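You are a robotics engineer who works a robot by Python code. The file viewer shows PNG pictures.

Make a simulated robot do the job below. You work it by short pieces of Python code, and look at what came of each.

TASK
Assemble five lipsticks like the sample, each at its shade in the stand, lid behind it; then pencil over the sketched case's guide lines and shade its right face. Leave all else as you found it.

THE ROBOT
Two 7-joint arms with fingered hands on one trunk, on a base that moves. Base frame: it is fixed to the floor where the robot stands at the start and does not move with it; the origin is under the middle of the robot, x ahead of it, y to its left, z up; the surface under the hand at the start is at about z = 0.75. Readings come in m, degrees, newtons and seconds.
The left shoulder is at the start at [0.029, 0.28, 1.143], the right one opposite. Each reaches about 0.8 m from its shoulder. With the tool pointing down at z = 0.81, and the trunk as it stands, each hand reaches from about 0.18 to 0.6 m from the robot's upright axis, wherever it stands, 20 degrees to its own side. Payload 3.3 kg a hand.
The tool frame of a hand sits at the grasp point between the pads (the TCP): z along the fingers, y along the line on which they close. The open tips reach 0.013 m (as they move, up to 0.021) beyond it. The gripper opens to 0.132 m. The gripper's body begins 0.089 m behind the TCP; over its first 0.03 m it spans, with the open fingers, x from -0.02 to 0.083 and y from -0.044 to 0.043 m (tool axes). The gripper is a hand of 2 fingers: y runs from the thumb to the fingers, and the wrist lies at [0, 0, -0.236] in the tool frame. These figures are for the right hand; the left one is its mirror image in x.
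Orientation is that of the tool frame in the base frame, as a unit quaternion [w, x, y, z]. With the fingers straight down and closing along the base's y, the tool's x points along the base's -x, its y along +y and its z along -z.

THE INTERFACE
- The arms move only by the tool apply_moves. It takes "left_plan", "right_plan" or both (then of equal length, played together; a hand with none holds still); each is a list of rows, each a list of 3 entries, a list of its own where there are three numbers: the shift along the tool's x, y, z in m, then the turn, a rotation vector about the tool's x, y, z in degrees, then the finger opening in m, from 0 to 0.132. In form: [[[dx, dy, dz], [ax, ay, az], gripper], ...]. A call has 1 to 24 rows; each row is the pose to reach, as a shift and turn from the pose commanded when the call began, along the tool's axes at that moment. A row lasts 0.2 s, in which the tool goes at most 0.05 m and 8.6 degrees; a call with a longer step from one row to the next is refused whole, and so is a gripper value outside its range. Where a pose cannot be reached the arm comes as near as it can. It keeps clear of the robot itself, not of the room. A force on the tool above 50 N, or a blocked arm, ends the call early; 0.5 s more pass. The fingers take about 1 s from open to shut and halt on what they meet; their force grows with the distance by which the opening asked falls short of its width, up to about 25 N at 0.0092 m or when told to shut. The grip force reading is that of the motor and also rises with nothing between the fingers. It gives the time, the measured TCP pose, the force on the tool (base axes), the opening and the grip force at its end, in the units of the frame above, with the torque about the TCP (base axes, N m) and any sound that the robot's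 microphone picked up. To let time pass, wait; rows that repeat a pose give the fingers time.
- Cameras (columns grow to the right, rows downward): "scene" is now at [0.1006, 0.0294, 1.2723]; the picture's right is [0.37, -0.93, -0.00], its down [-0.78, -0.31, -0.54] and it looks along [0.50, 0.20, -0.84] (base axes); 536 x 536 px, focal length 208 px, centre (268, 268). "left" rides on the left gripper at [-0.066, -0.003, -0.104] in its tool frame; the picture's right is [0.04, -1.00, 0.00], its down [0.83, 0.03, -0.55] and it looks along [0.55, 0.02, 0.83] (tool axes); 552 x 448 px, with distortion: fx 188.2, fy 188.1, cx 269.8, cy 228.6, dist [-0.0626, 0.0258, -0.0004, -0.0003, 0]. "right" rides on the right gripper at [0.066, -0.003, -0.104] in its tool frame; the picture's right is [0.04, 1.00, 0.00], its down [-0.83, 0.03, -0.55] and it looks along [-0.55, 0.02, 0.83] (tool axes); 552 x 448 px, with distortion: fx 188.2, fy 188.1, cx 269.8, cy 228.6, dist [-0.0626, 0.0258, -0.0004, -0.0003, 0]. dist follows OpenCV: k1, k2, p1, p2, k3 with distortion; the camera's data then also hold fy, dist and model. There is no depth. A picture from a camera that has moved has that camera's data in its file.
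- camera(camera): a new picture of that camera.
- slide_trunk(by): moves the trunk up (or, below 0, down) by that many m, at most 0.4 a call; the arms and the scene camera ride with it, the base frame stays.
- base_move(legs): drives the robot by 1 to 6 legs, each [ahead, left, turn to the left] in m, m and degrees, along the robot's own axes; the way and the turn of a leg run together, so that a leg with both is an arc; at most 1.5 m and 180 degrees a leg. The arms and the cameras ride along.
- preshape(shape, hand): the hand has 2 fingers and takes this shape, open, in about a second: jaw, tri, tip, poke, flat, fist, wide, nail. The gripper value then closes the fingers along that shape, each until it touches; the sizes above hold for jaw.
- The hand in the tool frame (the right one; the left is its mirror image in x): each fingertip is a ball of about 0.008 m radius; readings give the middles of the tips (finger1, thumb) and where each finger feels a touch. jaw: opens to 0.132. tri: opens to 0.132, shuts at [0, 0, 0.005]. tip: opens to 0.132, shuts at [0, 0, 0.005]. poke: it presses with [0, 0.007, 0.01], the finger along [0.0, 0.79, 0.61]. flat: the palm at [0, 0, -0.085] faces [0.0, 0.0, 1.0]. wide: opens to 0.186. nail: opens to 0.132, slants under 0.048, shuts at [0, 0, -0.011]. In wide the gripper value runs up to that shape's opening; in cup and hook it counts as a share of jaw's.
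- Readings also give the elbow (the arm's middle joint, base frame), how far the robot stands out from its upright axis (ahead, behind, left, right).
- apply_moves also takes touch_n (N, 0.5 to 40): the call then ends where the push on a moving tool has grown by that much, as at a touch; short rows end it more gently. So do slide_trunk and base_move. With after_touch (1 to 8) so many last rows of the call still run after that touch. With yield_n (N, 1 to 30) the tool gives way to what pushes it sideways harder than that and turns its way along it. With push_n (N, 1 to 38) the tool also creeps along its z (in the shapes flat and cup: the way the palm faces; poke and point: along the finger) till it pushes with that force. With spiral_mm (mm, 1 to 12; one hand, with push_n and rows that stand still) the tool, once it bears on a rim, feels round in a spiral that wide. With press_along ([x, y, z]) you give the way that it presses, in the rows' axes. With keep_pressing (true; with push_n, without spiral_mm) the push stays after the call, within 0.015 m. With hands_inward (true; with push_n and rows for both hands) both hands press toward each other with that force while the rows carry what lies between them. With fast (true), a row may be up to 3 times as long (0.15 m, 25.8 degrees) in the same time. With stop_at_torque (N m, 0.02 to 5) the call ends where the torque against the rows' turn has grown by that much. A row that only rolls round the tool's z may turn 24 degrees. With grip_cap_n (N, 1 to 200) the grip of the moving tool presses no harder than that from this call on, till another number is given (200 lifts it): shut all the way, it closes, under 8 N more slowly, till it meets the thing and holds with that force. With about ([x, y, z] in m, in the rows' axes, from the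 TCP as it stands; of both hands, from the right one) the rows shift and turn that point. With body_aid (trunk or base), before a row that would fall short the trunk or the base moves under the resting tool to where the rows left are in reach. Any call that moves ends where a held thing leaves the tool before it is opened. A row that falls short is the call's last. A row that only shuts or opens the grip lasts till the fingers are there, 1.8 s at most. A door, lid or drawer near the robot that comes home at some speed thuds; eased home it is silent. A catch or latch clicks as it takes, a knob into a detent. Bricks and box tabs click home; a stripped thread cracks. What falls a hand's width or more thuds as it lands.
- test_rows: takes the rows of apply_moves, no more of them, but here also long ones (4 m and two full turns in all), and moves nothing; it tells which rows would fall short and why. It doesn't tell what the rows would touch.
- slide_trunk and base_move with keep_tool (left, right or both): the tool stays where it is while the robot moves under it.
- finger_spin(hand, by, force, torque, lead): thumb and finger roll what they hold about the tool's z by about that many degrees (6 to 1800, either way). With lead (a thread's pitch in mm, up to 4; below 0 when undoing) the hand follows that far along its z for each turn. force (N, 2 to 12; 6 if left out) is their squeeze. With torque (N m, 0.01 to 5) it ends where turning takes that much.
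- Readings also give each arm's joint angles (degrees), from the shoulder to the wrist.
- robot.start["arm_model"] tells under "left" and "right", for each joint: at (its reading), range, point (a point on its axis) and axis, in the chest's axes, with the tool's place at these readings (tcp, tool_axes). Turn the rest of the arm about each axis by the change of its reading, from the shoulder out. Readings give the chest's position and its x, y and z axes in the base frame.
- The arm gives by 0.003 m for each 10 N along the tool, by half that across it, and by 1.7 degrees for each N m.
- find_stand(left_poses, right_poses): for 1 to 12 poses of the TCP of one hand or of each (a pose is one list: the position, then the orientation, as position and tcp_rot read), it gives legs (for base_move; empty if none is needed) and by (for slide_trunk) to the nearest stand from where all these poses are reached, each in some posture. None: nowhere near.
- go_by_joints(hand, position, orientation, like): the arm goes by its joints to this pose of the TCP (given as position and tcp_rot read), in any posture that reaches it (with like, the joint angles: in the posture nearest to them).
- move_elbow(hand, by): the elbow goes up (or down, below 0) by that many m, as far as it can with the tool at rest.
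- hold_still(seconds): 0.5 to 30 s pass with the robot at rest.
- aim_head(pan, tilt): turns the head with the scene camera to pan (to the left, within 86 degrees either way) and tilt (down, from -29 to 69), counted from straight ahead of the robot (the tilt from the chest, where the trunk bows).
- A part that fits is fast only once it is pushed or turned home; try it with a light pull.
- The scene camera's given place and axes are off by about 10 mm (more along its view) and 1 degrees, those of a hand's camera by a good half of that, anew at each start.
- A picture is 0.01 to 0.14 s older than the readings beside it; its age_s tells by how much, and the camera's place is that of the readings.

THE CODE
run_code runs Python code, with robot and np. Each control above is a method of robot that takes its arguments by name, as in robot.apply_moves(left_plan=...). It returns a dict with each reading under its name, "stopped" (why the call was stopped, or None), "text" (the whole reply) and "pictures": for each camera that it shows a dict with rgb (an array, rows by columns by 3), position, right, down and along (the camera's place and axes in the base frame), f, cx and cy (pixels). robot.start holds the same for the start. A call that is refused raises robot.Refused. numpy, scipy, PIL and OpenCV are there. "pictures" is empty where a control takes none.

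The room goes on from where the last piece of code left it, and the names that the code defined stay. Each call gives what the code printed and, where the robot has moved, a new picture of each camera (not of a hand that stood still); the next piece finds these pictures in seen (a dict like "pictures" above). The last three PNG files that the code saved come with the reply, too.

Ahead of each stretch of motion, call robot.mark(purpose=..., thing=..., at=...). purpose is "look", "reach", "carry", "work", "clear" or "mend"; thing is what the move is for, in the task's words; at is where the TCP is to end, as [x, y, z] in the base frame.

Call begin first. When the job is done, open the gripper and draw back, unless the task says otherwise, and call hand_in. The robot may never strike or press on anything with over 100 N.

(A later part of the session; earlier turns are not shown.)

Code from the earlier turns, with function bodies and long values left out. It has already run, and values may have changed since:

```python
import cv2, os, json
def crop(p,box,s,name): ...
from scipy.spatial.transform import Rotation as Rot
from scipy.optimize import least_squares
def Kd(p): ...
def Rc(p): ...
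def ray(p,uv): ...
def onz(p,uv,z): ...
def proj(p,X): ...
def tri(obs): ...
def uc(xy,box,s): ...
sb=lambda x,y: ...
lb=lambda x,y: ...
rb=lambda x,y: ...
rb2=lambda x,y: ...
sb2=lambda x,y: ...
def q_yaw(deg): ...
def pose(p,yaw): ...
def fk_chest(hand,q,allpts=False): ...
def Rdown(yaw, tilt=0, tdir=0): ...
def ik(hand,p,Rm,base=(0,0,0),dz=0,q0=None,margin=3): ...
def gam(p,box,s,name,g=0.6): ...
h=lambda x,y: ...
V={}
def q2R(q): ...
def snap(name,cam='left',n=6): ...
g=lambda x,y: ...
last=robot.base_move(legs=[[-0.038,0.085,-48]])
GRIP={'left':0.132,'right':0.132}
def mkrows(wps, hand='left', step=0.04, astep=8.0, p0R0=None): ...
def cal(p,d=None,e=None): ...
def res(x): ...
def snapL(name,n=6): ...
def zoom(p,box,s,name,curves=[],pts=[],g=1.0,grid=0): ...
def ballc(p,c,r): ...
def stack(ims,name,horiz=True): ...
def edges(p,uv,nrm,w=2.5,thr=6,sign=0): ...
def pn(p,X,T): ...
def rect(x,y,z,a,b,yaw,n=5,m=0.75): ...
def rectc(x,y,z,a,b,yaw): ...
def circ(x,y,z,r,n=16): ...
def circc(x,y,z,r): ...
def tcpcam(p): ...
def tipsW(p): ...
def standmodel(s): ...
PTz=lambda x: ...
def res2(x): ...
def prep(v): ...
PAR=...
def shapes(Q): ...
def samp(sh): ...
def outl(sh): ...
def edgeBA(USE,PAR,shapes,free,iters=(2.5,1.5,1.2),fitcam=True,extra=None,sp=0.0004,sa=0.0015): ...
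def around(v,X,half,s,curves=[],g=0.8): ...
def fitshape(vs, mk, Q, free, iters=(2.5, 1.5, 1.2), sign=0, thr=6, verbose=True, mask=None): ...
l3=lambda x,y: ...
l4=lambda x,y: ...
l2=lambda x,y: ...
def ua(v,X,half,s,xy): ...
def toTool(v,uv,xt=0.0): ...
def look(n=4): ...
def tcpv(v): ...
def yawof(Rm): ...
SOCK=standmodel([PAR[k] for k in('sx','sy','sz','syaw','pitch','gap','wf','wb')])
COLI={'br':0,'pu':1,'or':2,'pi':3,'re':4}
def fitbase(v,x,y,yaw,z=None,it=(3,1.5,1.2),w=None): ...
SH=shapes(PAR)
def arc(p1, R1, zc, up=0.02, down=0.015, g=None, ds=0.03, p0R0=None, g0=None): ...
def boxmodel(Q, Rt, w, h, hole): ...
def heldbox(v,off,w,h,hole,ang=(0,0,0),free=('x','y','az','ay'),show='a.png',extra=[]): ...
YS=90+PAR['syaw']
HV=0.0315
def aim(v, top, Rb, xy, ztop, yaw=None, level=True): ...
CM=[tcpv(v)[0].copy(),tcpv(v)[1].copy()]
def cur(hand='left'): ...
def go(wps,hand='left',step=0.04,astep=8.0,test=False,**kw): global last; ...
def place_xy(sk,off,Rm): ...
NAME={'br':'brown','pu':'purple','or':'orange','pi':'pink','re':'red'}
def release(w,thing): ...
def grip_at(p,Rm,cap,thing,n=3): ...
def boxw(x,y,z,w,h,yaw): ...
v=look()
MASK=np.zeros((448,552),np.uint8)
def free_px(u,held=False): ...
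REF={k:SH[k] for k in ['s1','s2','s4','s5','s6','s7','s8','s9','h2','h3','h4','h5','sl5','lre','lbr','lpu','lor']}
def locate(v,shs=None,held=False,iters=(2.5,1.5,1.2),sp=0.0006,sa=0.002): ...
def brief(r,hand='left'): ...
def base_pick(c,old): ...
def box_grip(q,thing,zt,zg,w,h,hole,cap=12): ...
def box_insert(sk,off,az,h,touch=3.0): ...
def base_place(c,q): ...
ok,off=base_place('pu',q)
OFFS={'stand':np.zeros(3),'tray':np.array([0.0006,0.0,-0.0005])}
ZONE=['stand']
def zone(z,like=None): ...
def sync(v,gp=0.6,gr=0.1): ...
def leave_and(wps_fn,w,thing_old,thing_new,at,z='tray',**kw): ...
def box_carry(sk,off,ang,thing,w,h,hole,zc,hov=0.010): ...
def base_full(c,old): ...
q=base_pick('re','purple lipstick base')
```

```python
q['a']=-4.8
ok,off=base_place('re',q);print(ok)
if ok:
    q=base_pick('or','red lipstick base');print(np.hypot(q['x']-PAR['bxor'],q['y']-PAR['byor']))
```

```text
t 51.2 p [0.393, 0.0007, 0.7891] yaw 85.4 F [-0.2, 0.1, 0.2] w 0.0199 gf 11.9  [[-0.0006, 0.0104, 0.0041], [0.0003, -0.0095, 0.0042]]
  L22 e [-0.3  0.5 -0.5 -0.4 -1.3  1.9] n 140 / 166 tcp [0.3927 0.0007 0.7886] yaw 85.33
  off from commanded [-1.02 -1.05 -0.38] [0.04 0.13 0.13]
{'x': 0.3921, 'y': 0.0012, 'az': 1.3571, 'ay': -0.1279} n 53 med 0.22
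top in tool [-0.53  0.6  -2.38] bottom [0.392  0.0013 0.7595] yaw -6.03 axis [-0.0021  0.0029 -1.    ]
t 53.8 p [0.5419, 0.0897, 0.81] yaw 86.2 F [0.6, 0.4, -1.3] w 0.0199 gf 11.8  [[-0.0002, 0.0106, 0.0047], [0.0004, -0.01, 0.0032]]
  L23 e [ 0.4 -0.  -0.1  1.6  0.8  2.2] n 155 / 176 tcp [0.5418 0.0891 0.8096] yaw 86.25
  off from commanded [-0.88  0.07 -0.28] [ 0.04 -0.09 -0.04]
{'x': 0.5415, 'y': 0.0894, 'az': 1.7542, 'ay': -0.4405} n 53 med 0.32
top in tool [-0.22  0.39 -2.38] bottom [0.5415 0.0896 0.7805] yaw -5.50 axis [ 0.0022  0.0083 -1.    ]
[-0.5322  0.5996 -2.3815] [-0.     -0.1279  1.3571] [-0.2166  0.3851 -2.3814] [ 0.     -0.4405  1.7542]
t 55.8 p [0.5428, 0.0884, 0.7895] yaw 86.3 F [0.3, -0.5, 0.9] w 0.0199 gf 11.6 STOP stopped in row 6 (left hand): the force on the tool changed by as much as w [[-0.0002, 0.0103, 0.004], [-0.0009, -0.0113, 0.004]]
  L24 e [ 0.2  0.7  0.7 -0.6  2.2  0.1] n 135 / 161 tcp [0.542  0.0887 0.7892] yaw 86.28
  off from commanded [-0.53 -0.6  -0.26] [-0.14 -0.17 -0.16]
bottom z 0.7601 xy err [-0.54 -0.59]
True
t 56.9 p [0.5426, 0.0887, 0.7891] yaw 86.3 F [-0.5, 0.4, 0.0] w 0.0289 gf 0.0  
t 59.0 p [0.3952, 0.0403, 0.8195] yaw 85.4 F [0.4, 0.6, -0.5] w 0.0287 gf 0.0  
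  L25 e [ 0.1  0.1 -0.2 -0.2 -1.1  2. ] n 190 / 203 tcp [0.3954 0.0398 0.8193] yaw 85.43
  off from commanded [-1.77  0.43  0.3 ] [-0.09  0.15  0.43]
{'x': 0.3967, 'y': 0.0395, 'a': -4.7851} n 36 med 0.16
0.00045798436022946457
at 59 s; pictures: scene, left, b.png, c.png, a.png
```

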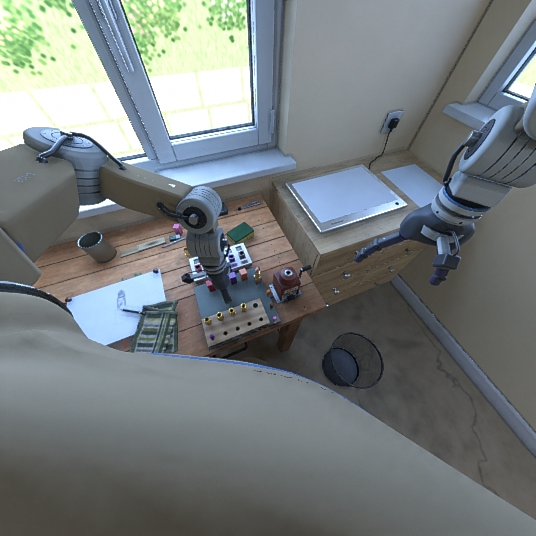

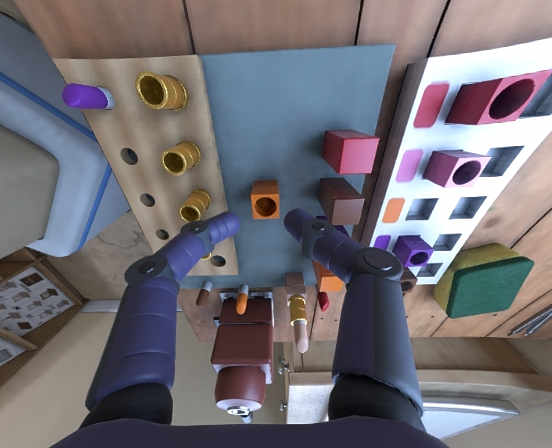

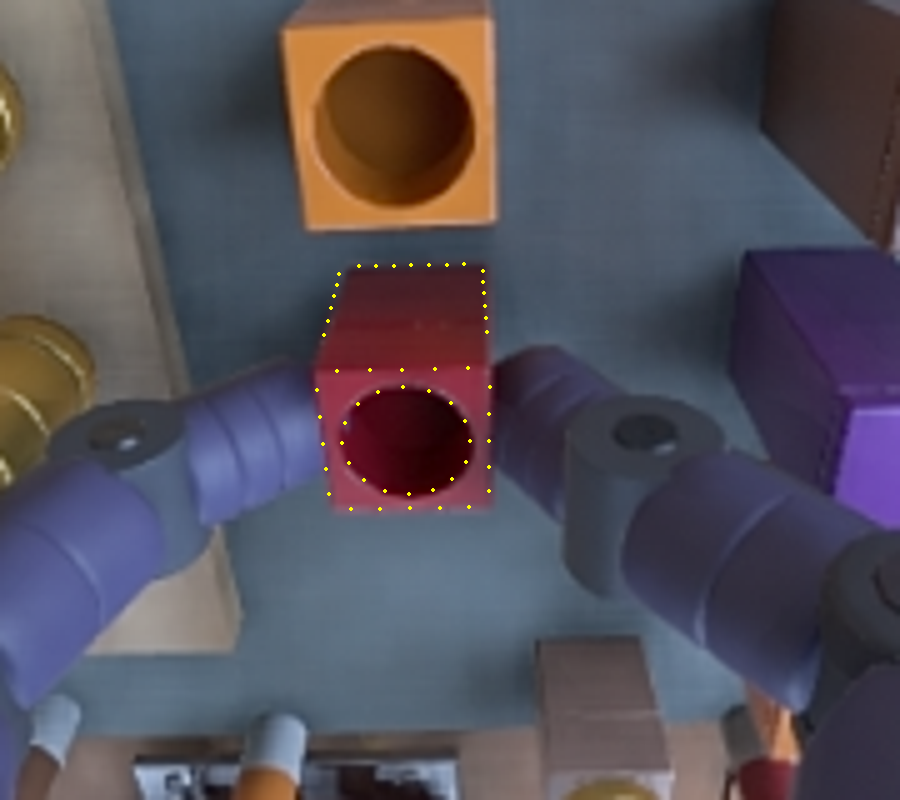

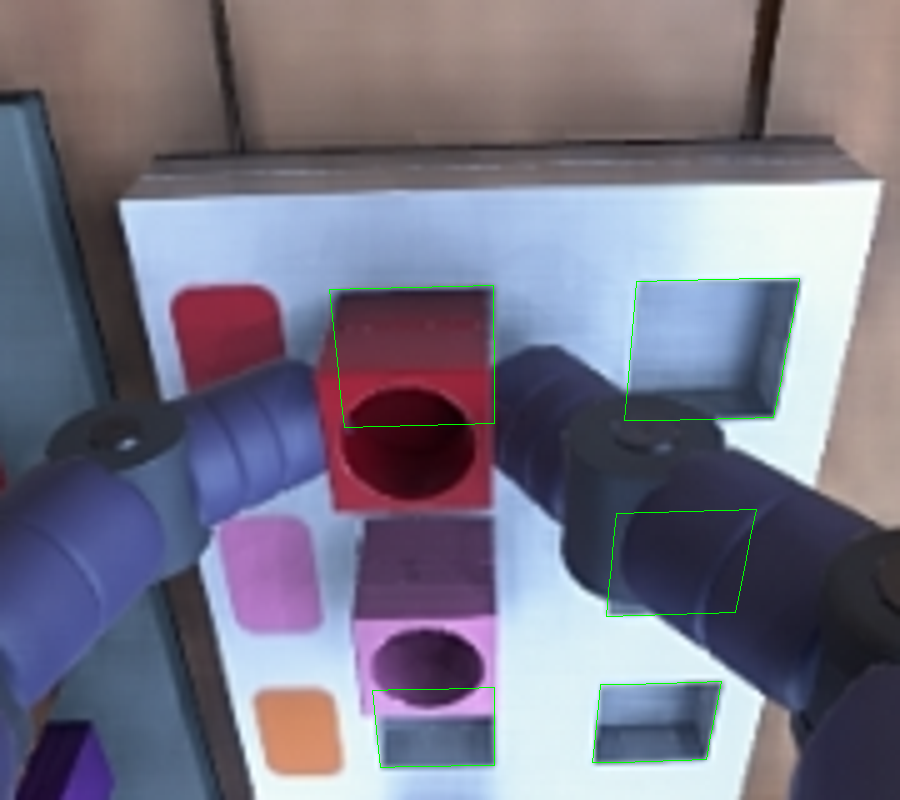

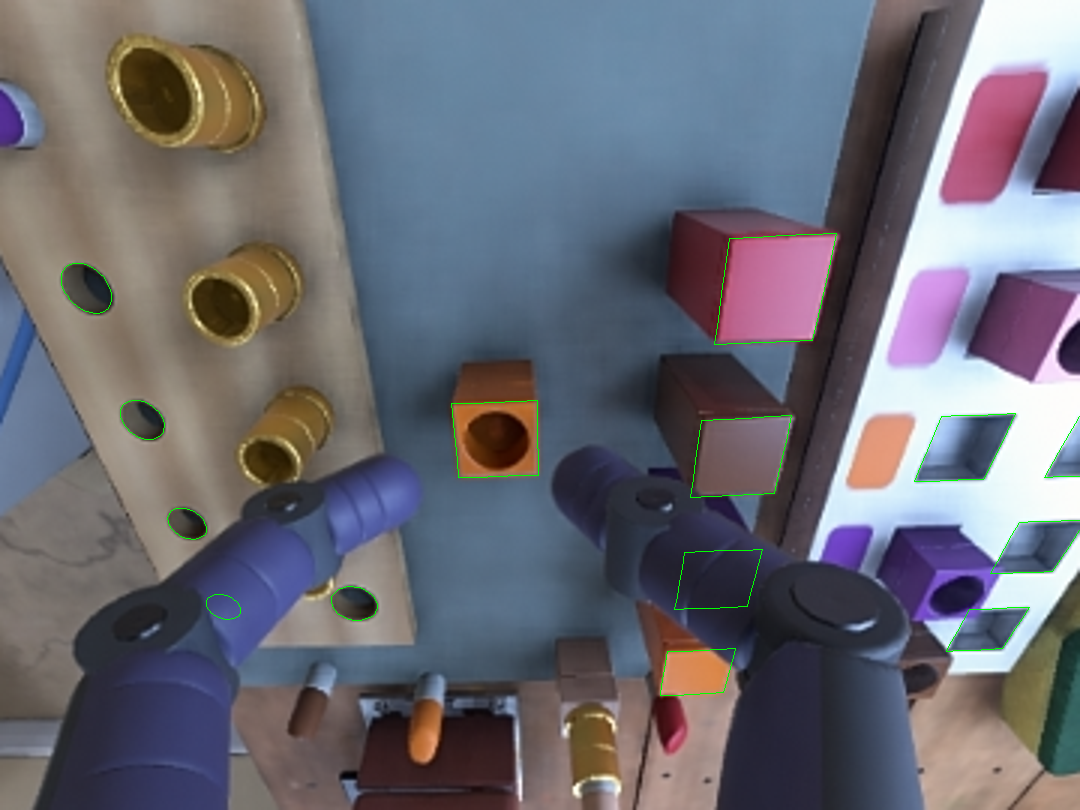

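```python
ok,off=base_place('or',q);print(ok)
HL=0.0453;WL=0.0204
def lid_pick(c,old):
    tgt=np.array([PAR['lx'+c],PAR['ly'+c],0.8015]);thing=NAME[c]+' lid';REF.pop('l'+c,None)
    leave_and(lambda:arc(tgt+[0,0,0.03],Rdown(90+PAR['la'+c]),0.838,up=0.015),0.029,old,thing,tgt)
    v=look();locate(v);sync(v,0.0,0.1)
    q=fitshape([v],lambda Q:[('r',(Q['x'],Q['y'],Q['z'],PAR['wl'],PAR['wl'],Q['a']))],dict(x=tgt[0],y=tgt[1],z=PAR['zl'],a=PAR['la'+c]),['x','y','a'],(3,1.5,1.2))
    zoom(v,(100,60,460,330),3,'a.png',[outl(x) for x in REF.values()]+[rectc(q['x'],q['y'],q['z'],.021,.021,q['a'])])
    q['moved']=np.hypot(q['x']-tgt[0],q['y']-tgt[1]);print('moved',q['moved'])
    return q
if ok: q=lid_pick('or','orange lipstick base')
```

```text
t 61.1 p [0.3957, 0.04, 0.7893] yaw 85.4 F [-0.1, 1.0, -0.3] w 0.0177 gf 11.8  [[0.0003, 0.0102, 0.0044], [0.0004, -0.0112, 0.0043]]
  L26 e [ 0.1  0.4 -0.  -0.1 -1.7  1.6] n 145 / 165 tcp [0.3959 0.0406 0.7899] yaw 85.38
  off from commanded [-0.77  1.06  0.89] [-0.15  0.25  0.16]
{'x': 0.3961, 'y': 0.039, 'az': 0.3457, 'ay': -0.3449} n 55 med 0.21
top in tool [ 1.59 -0.3  -1.1 ] bottom [0.396  0.0391 0.7595] yaw -4.97 axis [-0.0038  0.0034 -1.    ]
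t 63.7 p [0.5347, 0.0139, 0.8107] yaw 85.4 F [0.3, -0.6, 0.4] w 0.0161 gf 12.2  [[-0.0001, 0.0101, 0.005], [0.0004, -0.0118, 0.0043]]
  L27 e [0.4 0.3 0.2 0.7 0.5 0.5] n 148 / 151 tcp [0.5349 0.0137 0.8105] yaw 85.34
  off from commanded [-0.57  2.   -0.7 ] [ 0.21  0.13 -0.25]
{'x': 0.535, 'y': 0.0124, 'az': 0.1181, 'ay': -0.0042} n 49 med 0.23
top in tool [ 1.34 -0.21 -1.1 ] bottom [0.5349 0.0125 0.7801] yaw -4.78 axis [-0.0023  0.0037 -1.    ]
[ 1.592  -0.301  -1.1024] [-0.     -0.3449  0.3457] [ 1.3376 -0.2082 -1.1013] [-0.     -0.0042  0.1181]
t 65.6 p [0.5347, 0.0122, 0.7909] yaw 85.4 F [1.3, 0.1, 0.6] w 0.016 gf 12.0 STOP stopped in row 6 (left hand): the force on the tool changed by as much as w [[0.0002, 0.0106, 0.0048], [-0.0003, -0.0106, 0.0039]]
  L28 e [ 0.  -0.4  1.1  1.3  0.5  1.4] n 137 / 141 tcp [0.5349 0.0121 0.7914] yaw 85.37
  off from commanded [-0.65  0.51  0.47] [ 0.16  0.09 -0.14]
bottom z 0.7610 xy err [-0.65  0.5 ]
True
t 66.5 p [0.5347, 0.0125, 0.7905] yaw 85.4 F [0.5, -0.2, -0.4] w 0.028 gf 0.0  
t 68.7 p [0.447, -0.0438, 0.8302] yaw 85.9 F [-0.2, 0.3, -0.1] w 0.028 gf 0.1  
  L29 e [ 1.1  1.1  0.3  0.3 -1.9 -0.2] n 174 / 177 tcp [ 0.4488 -0.0427  0.8303] yaw 85.85
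  off from commanded [ 0.2  -1.81 -1.22] [ 0.04 -0.06  0.03]
{'x': 0.4486, 'y': -0.0408, 'a': -4.4992} n 20 med 0.08
moved 7.989730784159631e-05
at 69 s; pictures: scene, left, b.png, c.png, a.png
```

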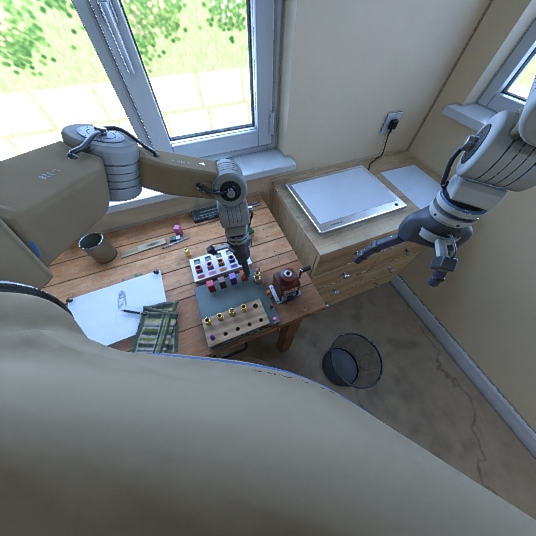

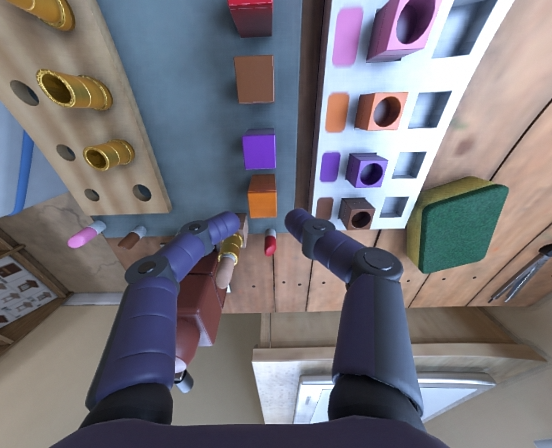

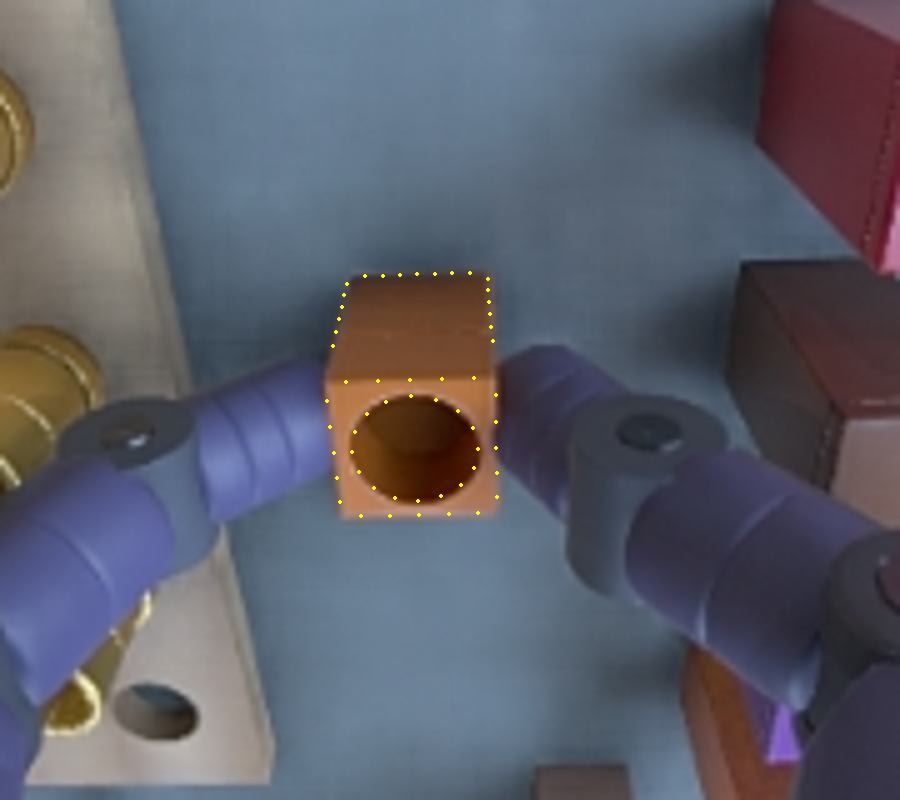

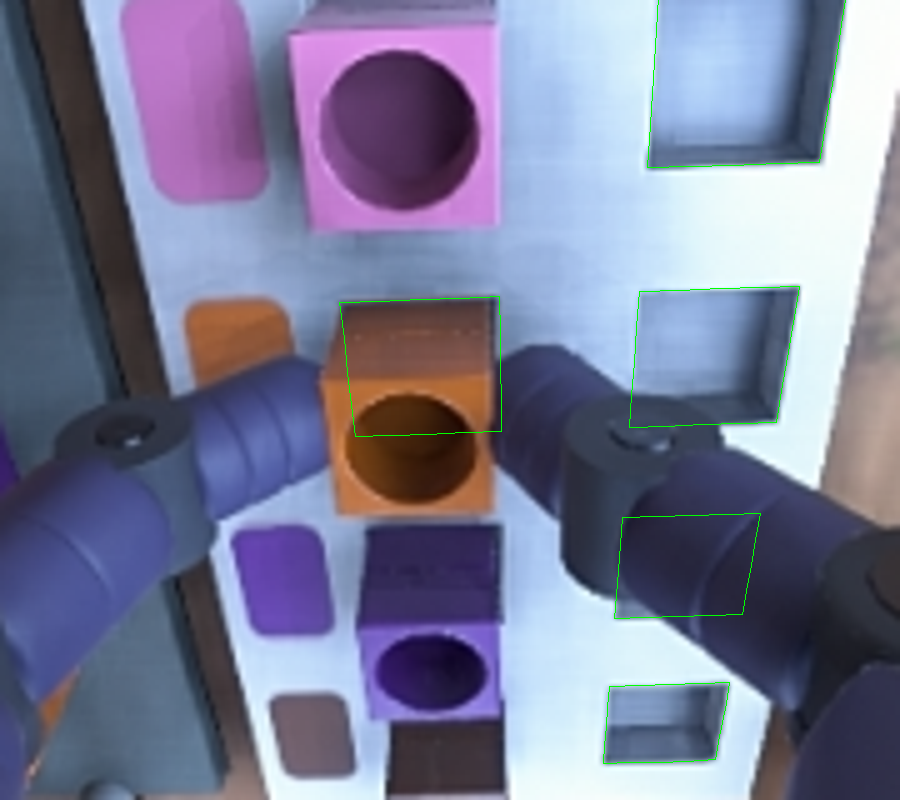

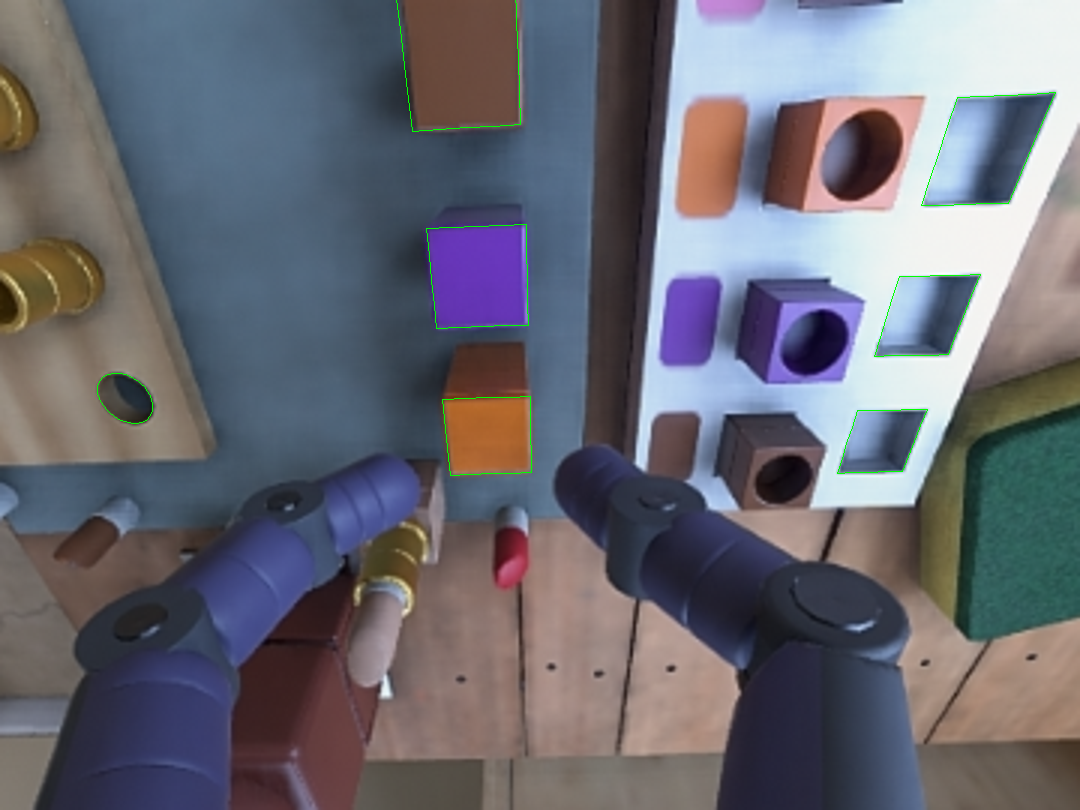

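```python
fm=lambda p,X:free_px(proj(p,X),True)
ca,sa_=np.cos(np.radians(PAR['syaw'])),np.sin(np.radians(PAR['syaw']))
def sw(Q): return [rect(PAR['sx']+ca*Q['dx']-sa_*((i-2)*PAR['pitch']+Q['dy']),PAR['sy']+sa_*Q['dx']+ca*((i-2)*PAR['pitch']+Q['dy']),PAR['sz']+0.0002,Q['u'],Q['w'],PAR['syaw'],4,0.5) for i in range(5)]
Qw=fitshape(['L3','L4','L11','L17','L21','L25','L29','L23'],sw,dict(dx=-0.0245,dy=0,u=0.014,w=0.024),['dx','dy','u','w'],(2.5,1.5,1.2),mask=fm)
Qo=fitshape(['L2','L3','L4','L8','L13','L23','L29'],lambda Q:[rect(Q['x'],Q['y'],PAR['sz'],Q['u'],Q['w'],PAR['syaw'],14,0.92)],dict(x=0.548,y=0.0088,u=0.099,w=0.21),['x','y','u','w'],(3,1.5,1.2),mask=fm)
def samp(sh): return rect(*sh[1]) if isinstance(sh[0],str) and sh[0]=='r' else circ(*sh[1]) if isinstance(sh[0],str) else sh
def outl(sh): return (rectc(*sh[1]) if sh[0]=='r' else circc(*sh[1])) if isinstance(sh[0],str) else sh[0]
for i,x in enumerate(sw(Qw)): REF['w%d'%i]=x
REF['so']=rect(Qo['x'],Qo['y'],PAR['sz'],Qo['u'],Qo['w'],PAR['syaw'],14,0.92)
def lid_place(c,q):
    thing=NAME[c]+' lid';sk=SOCK[5+COLI[c]]
    off,ang=box_grip(q,thing,PAR['zl'],0.8015,WL,HL,0)
    assert 0.013<last['left_gripper_width']<0.0215 and not last['stopped']
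    off2,ang2=box_carry(sk,off,ang,thing,WL,HL,0,0.862);print(off*1000,ang,off2*1000,ang2)
    assert np.linalg.norm(off2-off)<0.0012 and abs(ang2[1])<1.5
    ok=box_insert(sk,(off+off2*2)/3,(ang[2]+ang2[2])*0.35,HL);REF.pop('s%d'%(5+COLI[c]),None);return ok,off2
ok,off=lid_place('or',q);print(ok)
```

```text
{'dx': -0.026, 'dy': -0.0002, 'u': 0.0153, 'w': 0.0254} n 480 med 0.16
{'x': 0.5476, 'y': 0.0091, 'u': 0.0997, 'w': 0.2095} n 274 med 0.1
t 70.6 p [0.4509, -0.0412, 0.7996] yaw 85.9 F [-0.1, 0.3, -0.7] w 0.0173 gf 12.6  [[-0.0001, 0.01, 0.0048], [-0.0002, -0.0108, 0.004]]
  L30 e [ 0.4  0.5 -0.1 -0.1  0.6  2.3] n 208 / 214 tcp [ 0.4508 -0.0413  0.8005] yaw 85.84
  off from commanded [ 2.15 -0.43 -1.05] [-0.05 -0.06  0.34]
{'x': 0.45, 'y': -0.0415, 'az': -1.4618, 'ay': -0.4933} n 27 med 0.24
top in tool [ 0.25  0.8  -3.36] bottom [ 0.45   -0.0411  0.7585] yaw -2.69 axis [ 0.0015  0.0076 -1.    ]
t 73.1 p [0.5802, 0.0055, 0.8197] yaw 84.5 F [0.2, 0.5, 0.6] w 0.0179 gf 11.9  [[0.0001, 0.0096, 0.0046], [-0.0001, -0.0111, 0.0041]]
  L31 e [0.7 0.5 0.3 2.3 1.3 2.2] n 228 / 240 tcp [0.5806 0.0064 0.8204] yaw 84.46
  off from commanded [ 2.33 -0.52 -2.33] [0.11 0.1  0.13]
{'x': 0.5803, 'y': 0.0059, 'az': -1.893, 'ay': -0.2219} n 36 med 0.28
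top in tool [ 0.52  0.24 -3.36] bottom [0.5803 0.0061 0.7785] yaw -3.65 axis [-0.0015  0.0058 -1.    ]
[ 0.2533  0.7964 -3.3557] [ 0.     -0.4933 -1.4618] [ 0.5248  0.2414 -3.3572] [-0.     -0.2219 -1.893 ]
t 74.6 p [0.5799, 0.0069, 0.8103] yaw 84.0 F [0.0, -0.1, 0.5] w 0.0183 gf 11.3 STOP stopped in row 5 (left hand): the force on the tool changed by as much as w [[0.0002, 0.0111, 0.0047], [-0.0004, -0.0093, 0.0042]]
  L32 e [0.2 0.3 0.7 0.5 1.  0. ] n 217 / 229 tcp [0.5795 0.0064 0.8104] yaw 84.00
  off from commanded [ 1.6  -0.71  0.14] [ 0.11  0.09 -0.17]
bottom z 0.7685 xy err [ 1.61 -0.72]
False
at 75 s; pictures: scene, left, b.png, a.png, c.png
```

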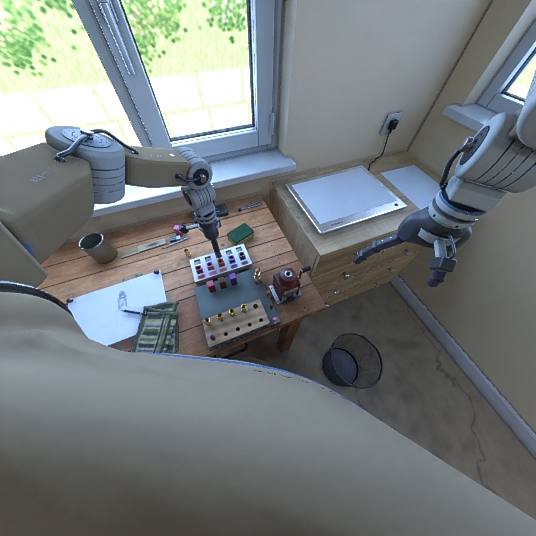

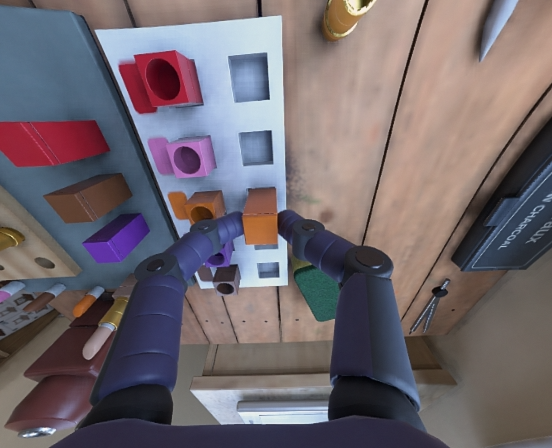

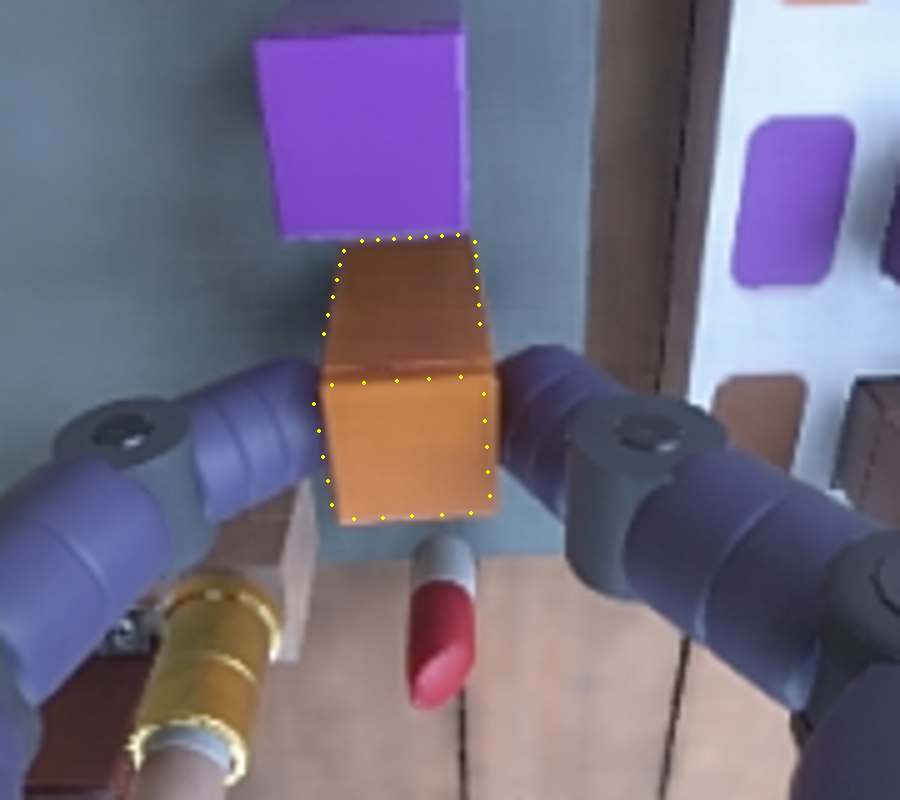

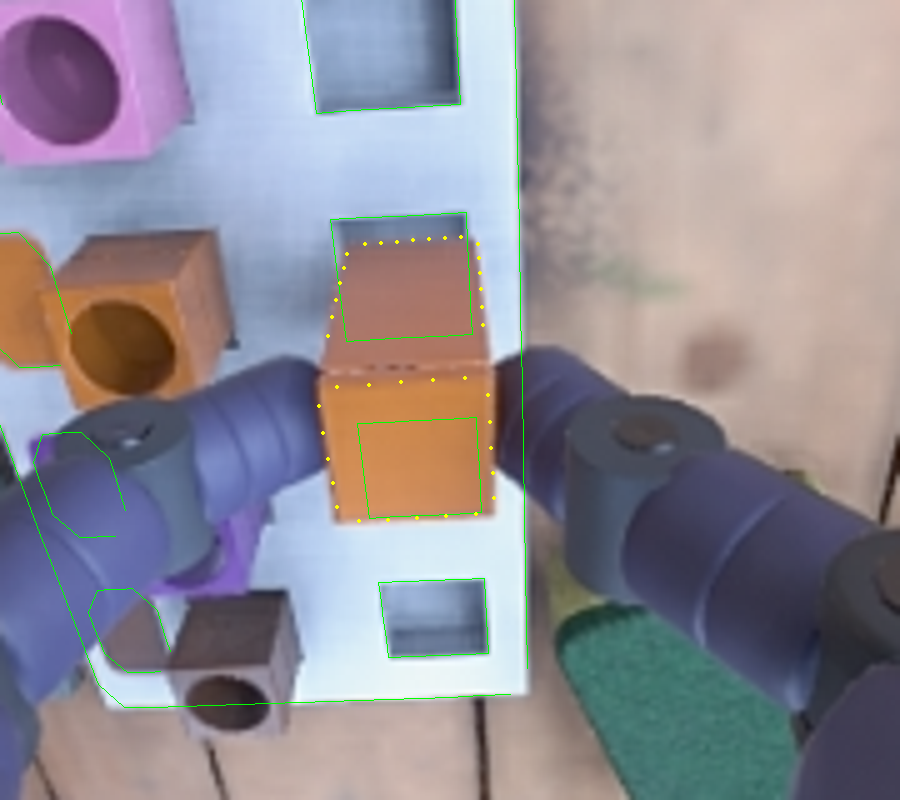

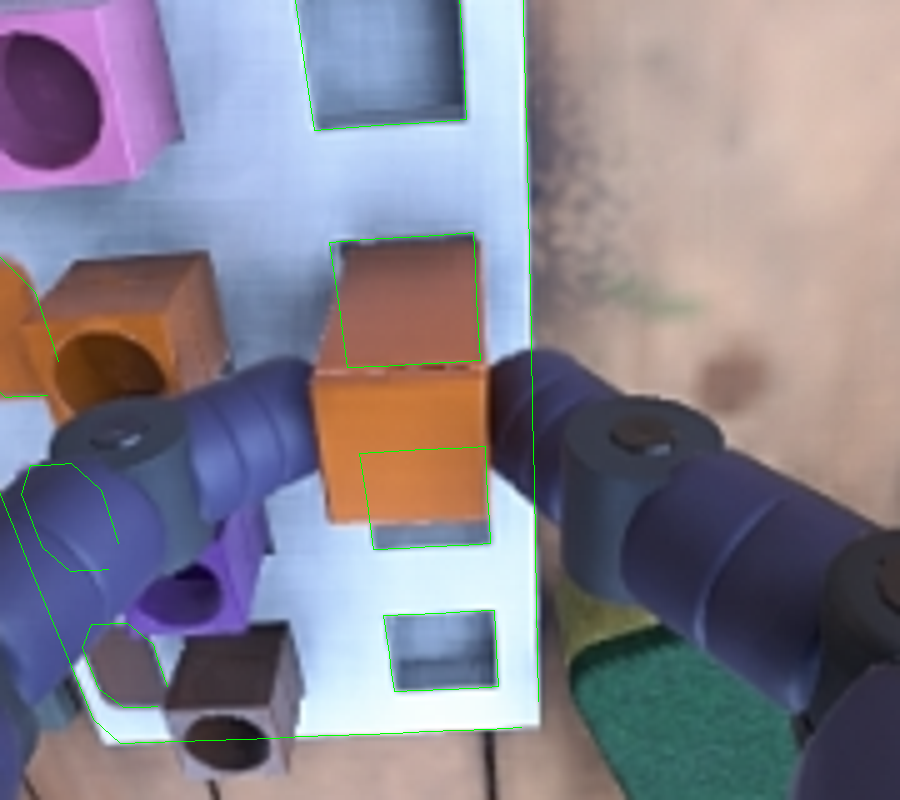

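```python
v='L32'
top,bot,Rb=heldbox(v,[0.0005,0.001,-0.0033],0.0206,HL,0,ang=(-1.2,0,-1),free=('x','y','az','ax','ay'),extra=[outl(x) for x in REF.values()])
sk=SOCK[7];print((bot[:2]-sk[:2])*1000,(top[:2]-sk[:2])*1000)
```

```text
{'x': 0.5786, 'y': 0.0057, 'az': -0.4012, 'ax': 0.6499, 'ay': -1.1636} n 37 med 0.21
top in tool [ 0.76  0.88 -3.3 ] bottom [0.5791 0.0067 0.7685] yaw -5.59 axis [ 0.0118  0.021  -0.9997]
[ 1.6527 -0.0359] [ 1.1198 -0.988 ]
at 75 s; pictures: a.png
```

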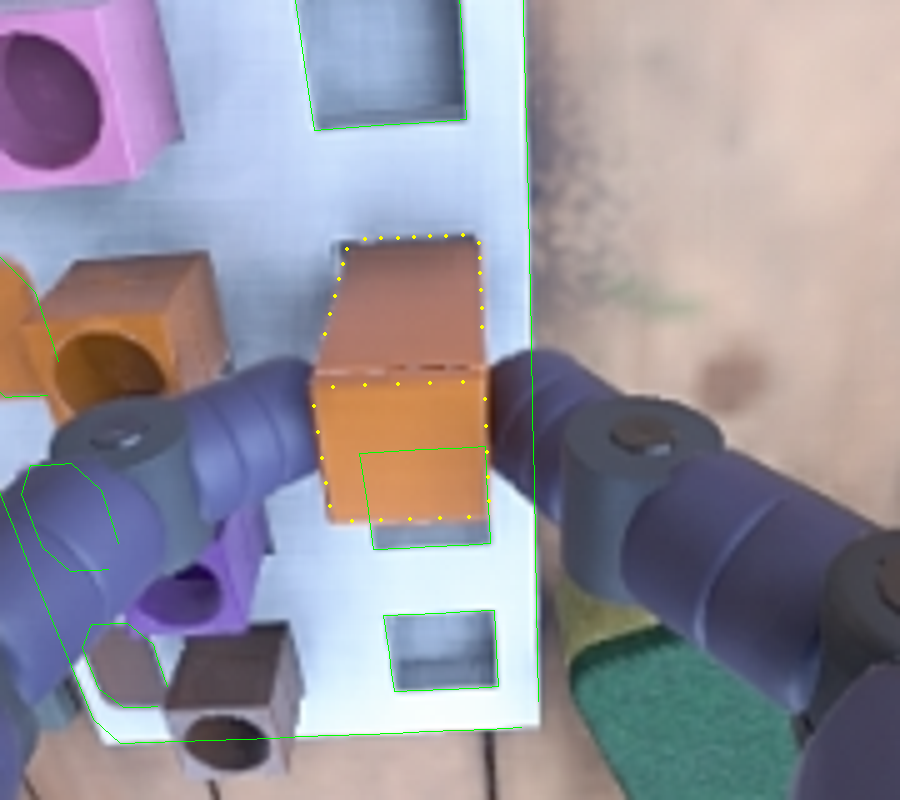

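```python
def retry(d,Rm,depth,thing,touch=3.0,lift=0.002):
    p=CM[0]+np.r_[d,0]
    robot.mark(purpose='mend',thing=thing,at=(p-[0,0,depth]).tolist())
    go([(p+[0,0,lift],Rm,None),(p+[0,0,lift],Rm,None),(p-[0,0,depth+0.004],Rm,None,4)],touch_n=touch)
    v=look();locate(v,held=True);sync(v,0.7);return v
v=retry([-0.0016,0.0004],Rdown(85.1),0.010,'orange lid')
print('bottom z',tcpv(v)[0][2]+0.0033-HL)
zoom(v,(180,140,360,300),5,'c.png',[outl(x) for x in REF.values()]);
```

```text
t 76.0 p [0.5781, 0.0066, 0.8096] yaw 85.1 F [-0.5, 0.3, 0.2] w 0.0184 gf 11.4 STOP stopped in row 5 (left hand): the force on the tool changed by as much as w [[-0.0001, 0.0107, 0.0047], [0.0005, -0.01, 0.0038]]
  L33 e [ 0.1 -0.1  0.   1.9  1.2  2.2] n 220 / 230 tcp [0.5776 0.0069 0.8096] yaw 84.98
  off from commanded [ 0.02 -0.    0.02] [ 0.06  0.18 -0.12]
bottom z 0.7676235772625454
at 76 s; pictures: scene, c.png
```

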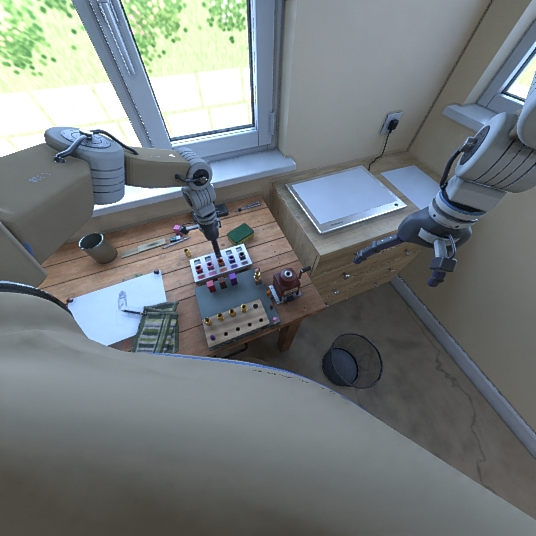

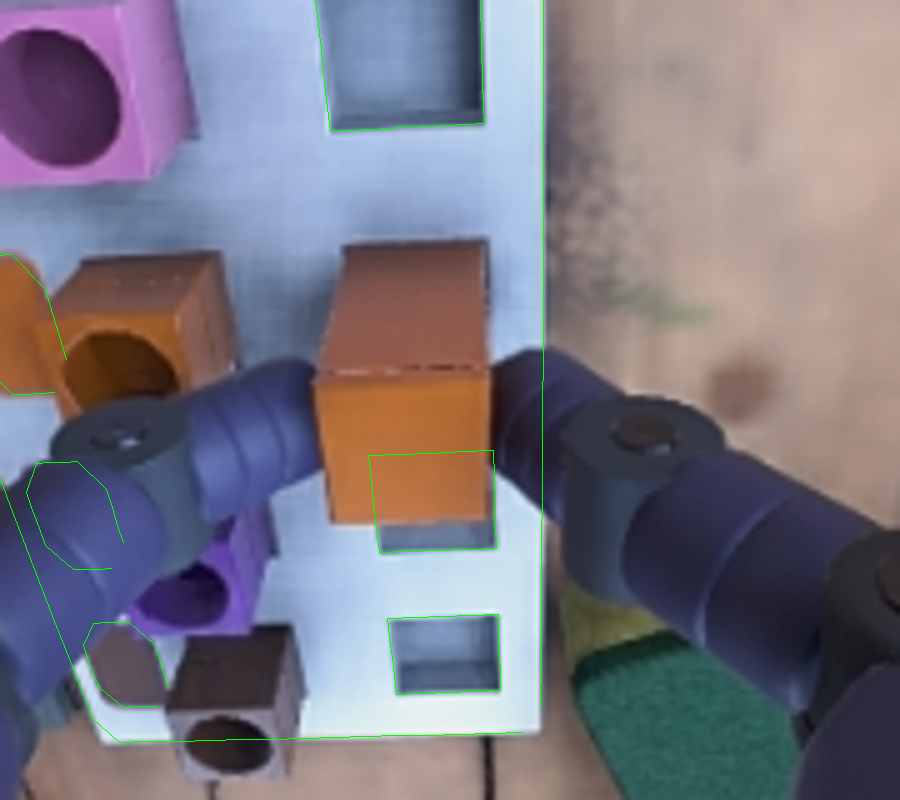

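```python
v=look(12);locate(v,held=True)
s7=SOCK[7]
a=zoom(v,(235,175,290,225),11,None,g=0.9);b=zoom(v,(235,175,290,225),11,None,[rectc(*s7)],g=0.9)
stack([a,b],'a.png')
a=zoom('L20',(295,30,375,110),7,None,g=1.3);b=zoom('L11',(125,0,205,80),7,None,g=1.0)
stack([a,b],'b.png')
top,bot,Rb=heldbox(v,[0.0007,0.0006,-0.0033],0.0206,HL,0,ang=(0,0,0),free=('x','y','az','ax','ay'),show='c.png');print((bot[:2]-s7[:2])*1000,(top[:2]-s7[:2])*1000)
```

```text
L34 e [ 0.1 -0.1  0.   2.   1.2  2.2] n 220 / 230 tcp [0.5776 0.0069 0.8096] yaw 84.98
{'x': 0.5769, 'y': 0.006, 'az': 0.2787, 'ax': -0.1618, 'ay': -0.6818} n 37 med 0.25
top in tool [ 0.99  0.69 -3.3 ] bottom [0.5766 0.0066 0.7676] yaw -5.30 axis [-0.0049  0.0131 -0.9999]
[-0.824  -0.1238] [-0.6028 -0.7169]
at 76 s; pictures: a.png, b.png, c.png
```

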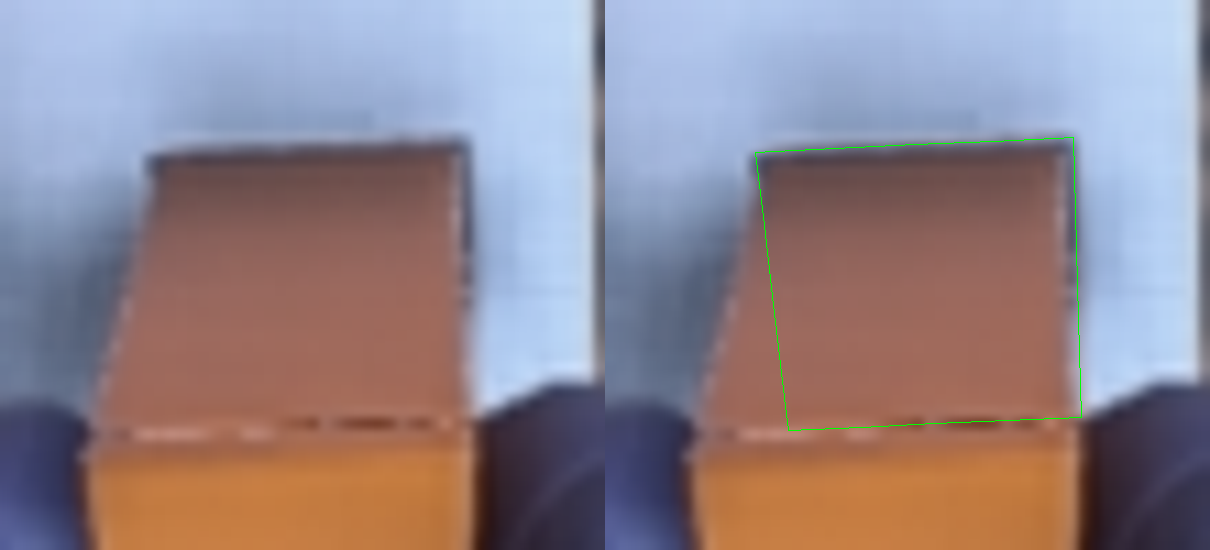

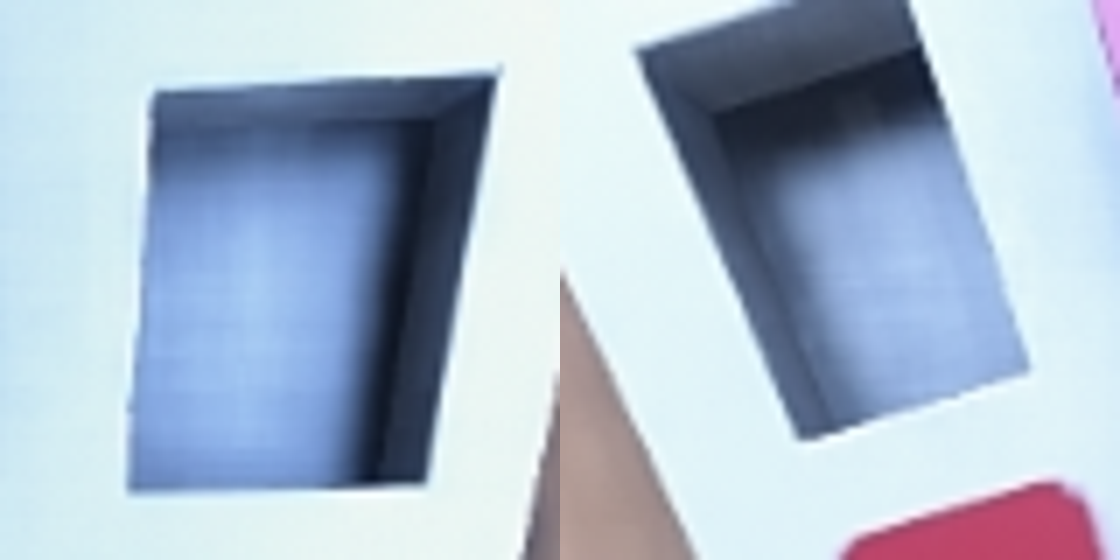

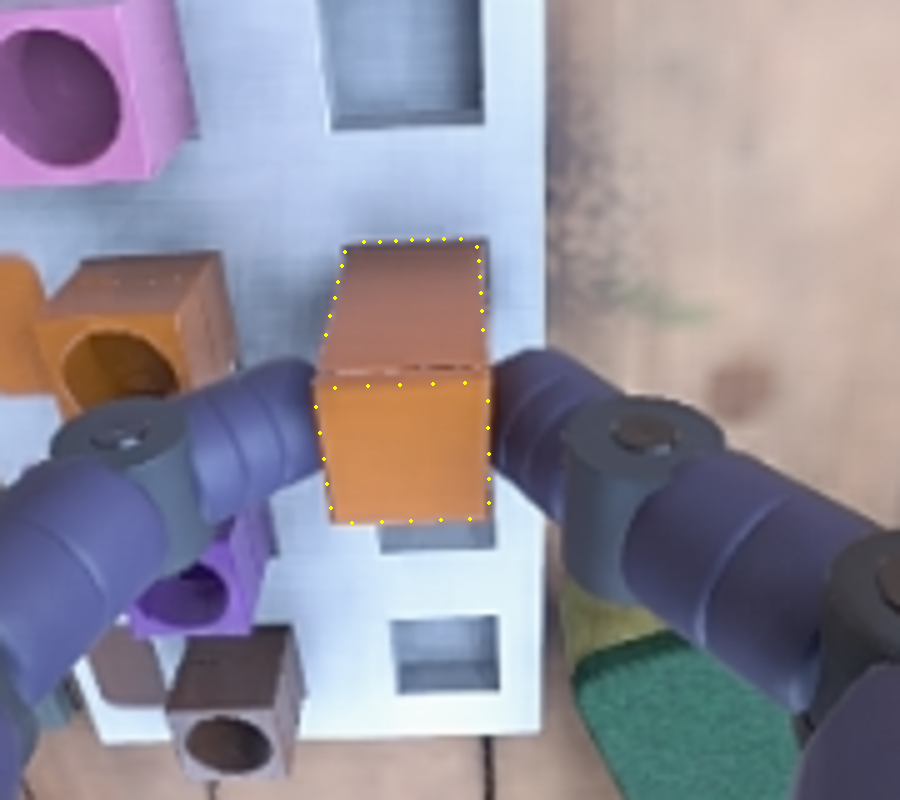

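```python
v=retry([0.0004,0.0008],Rdown(85.5),0.009,'orange lid',touch=4.5,lift=0.0015)
print('bottom z',tcpv(v)[0][2]+0.0033-HL)
zoom(v,(180,140,360,300),5,'c.png',[outl(x) for x in REF.values()]);
```

```text
t 77.5 p [0.5779, 0.0064, 0.81] yaw 85.5 F [0.2, -1.0, 2.4] w 0.0186 gf 11.9 STOP stopped in row 5 (left hand): the force on the tool changed by as much as w [[0.0002, 0.0112, 0.0051], [-0.0003, -0.0094, 0.0041]]
  L35 e [0.3 0.2 0.1 0.9 0.6 0.7] n 219 / 231 tcp [0.5775 0.0066 0.8101] yaw 85.49
  off from commanded [-0.16 -0.38  0.34] [ 0.09  0.25 -0.01]
bottom z 0.7680917008484142
at 78 s; pictures: scene, c.png
```

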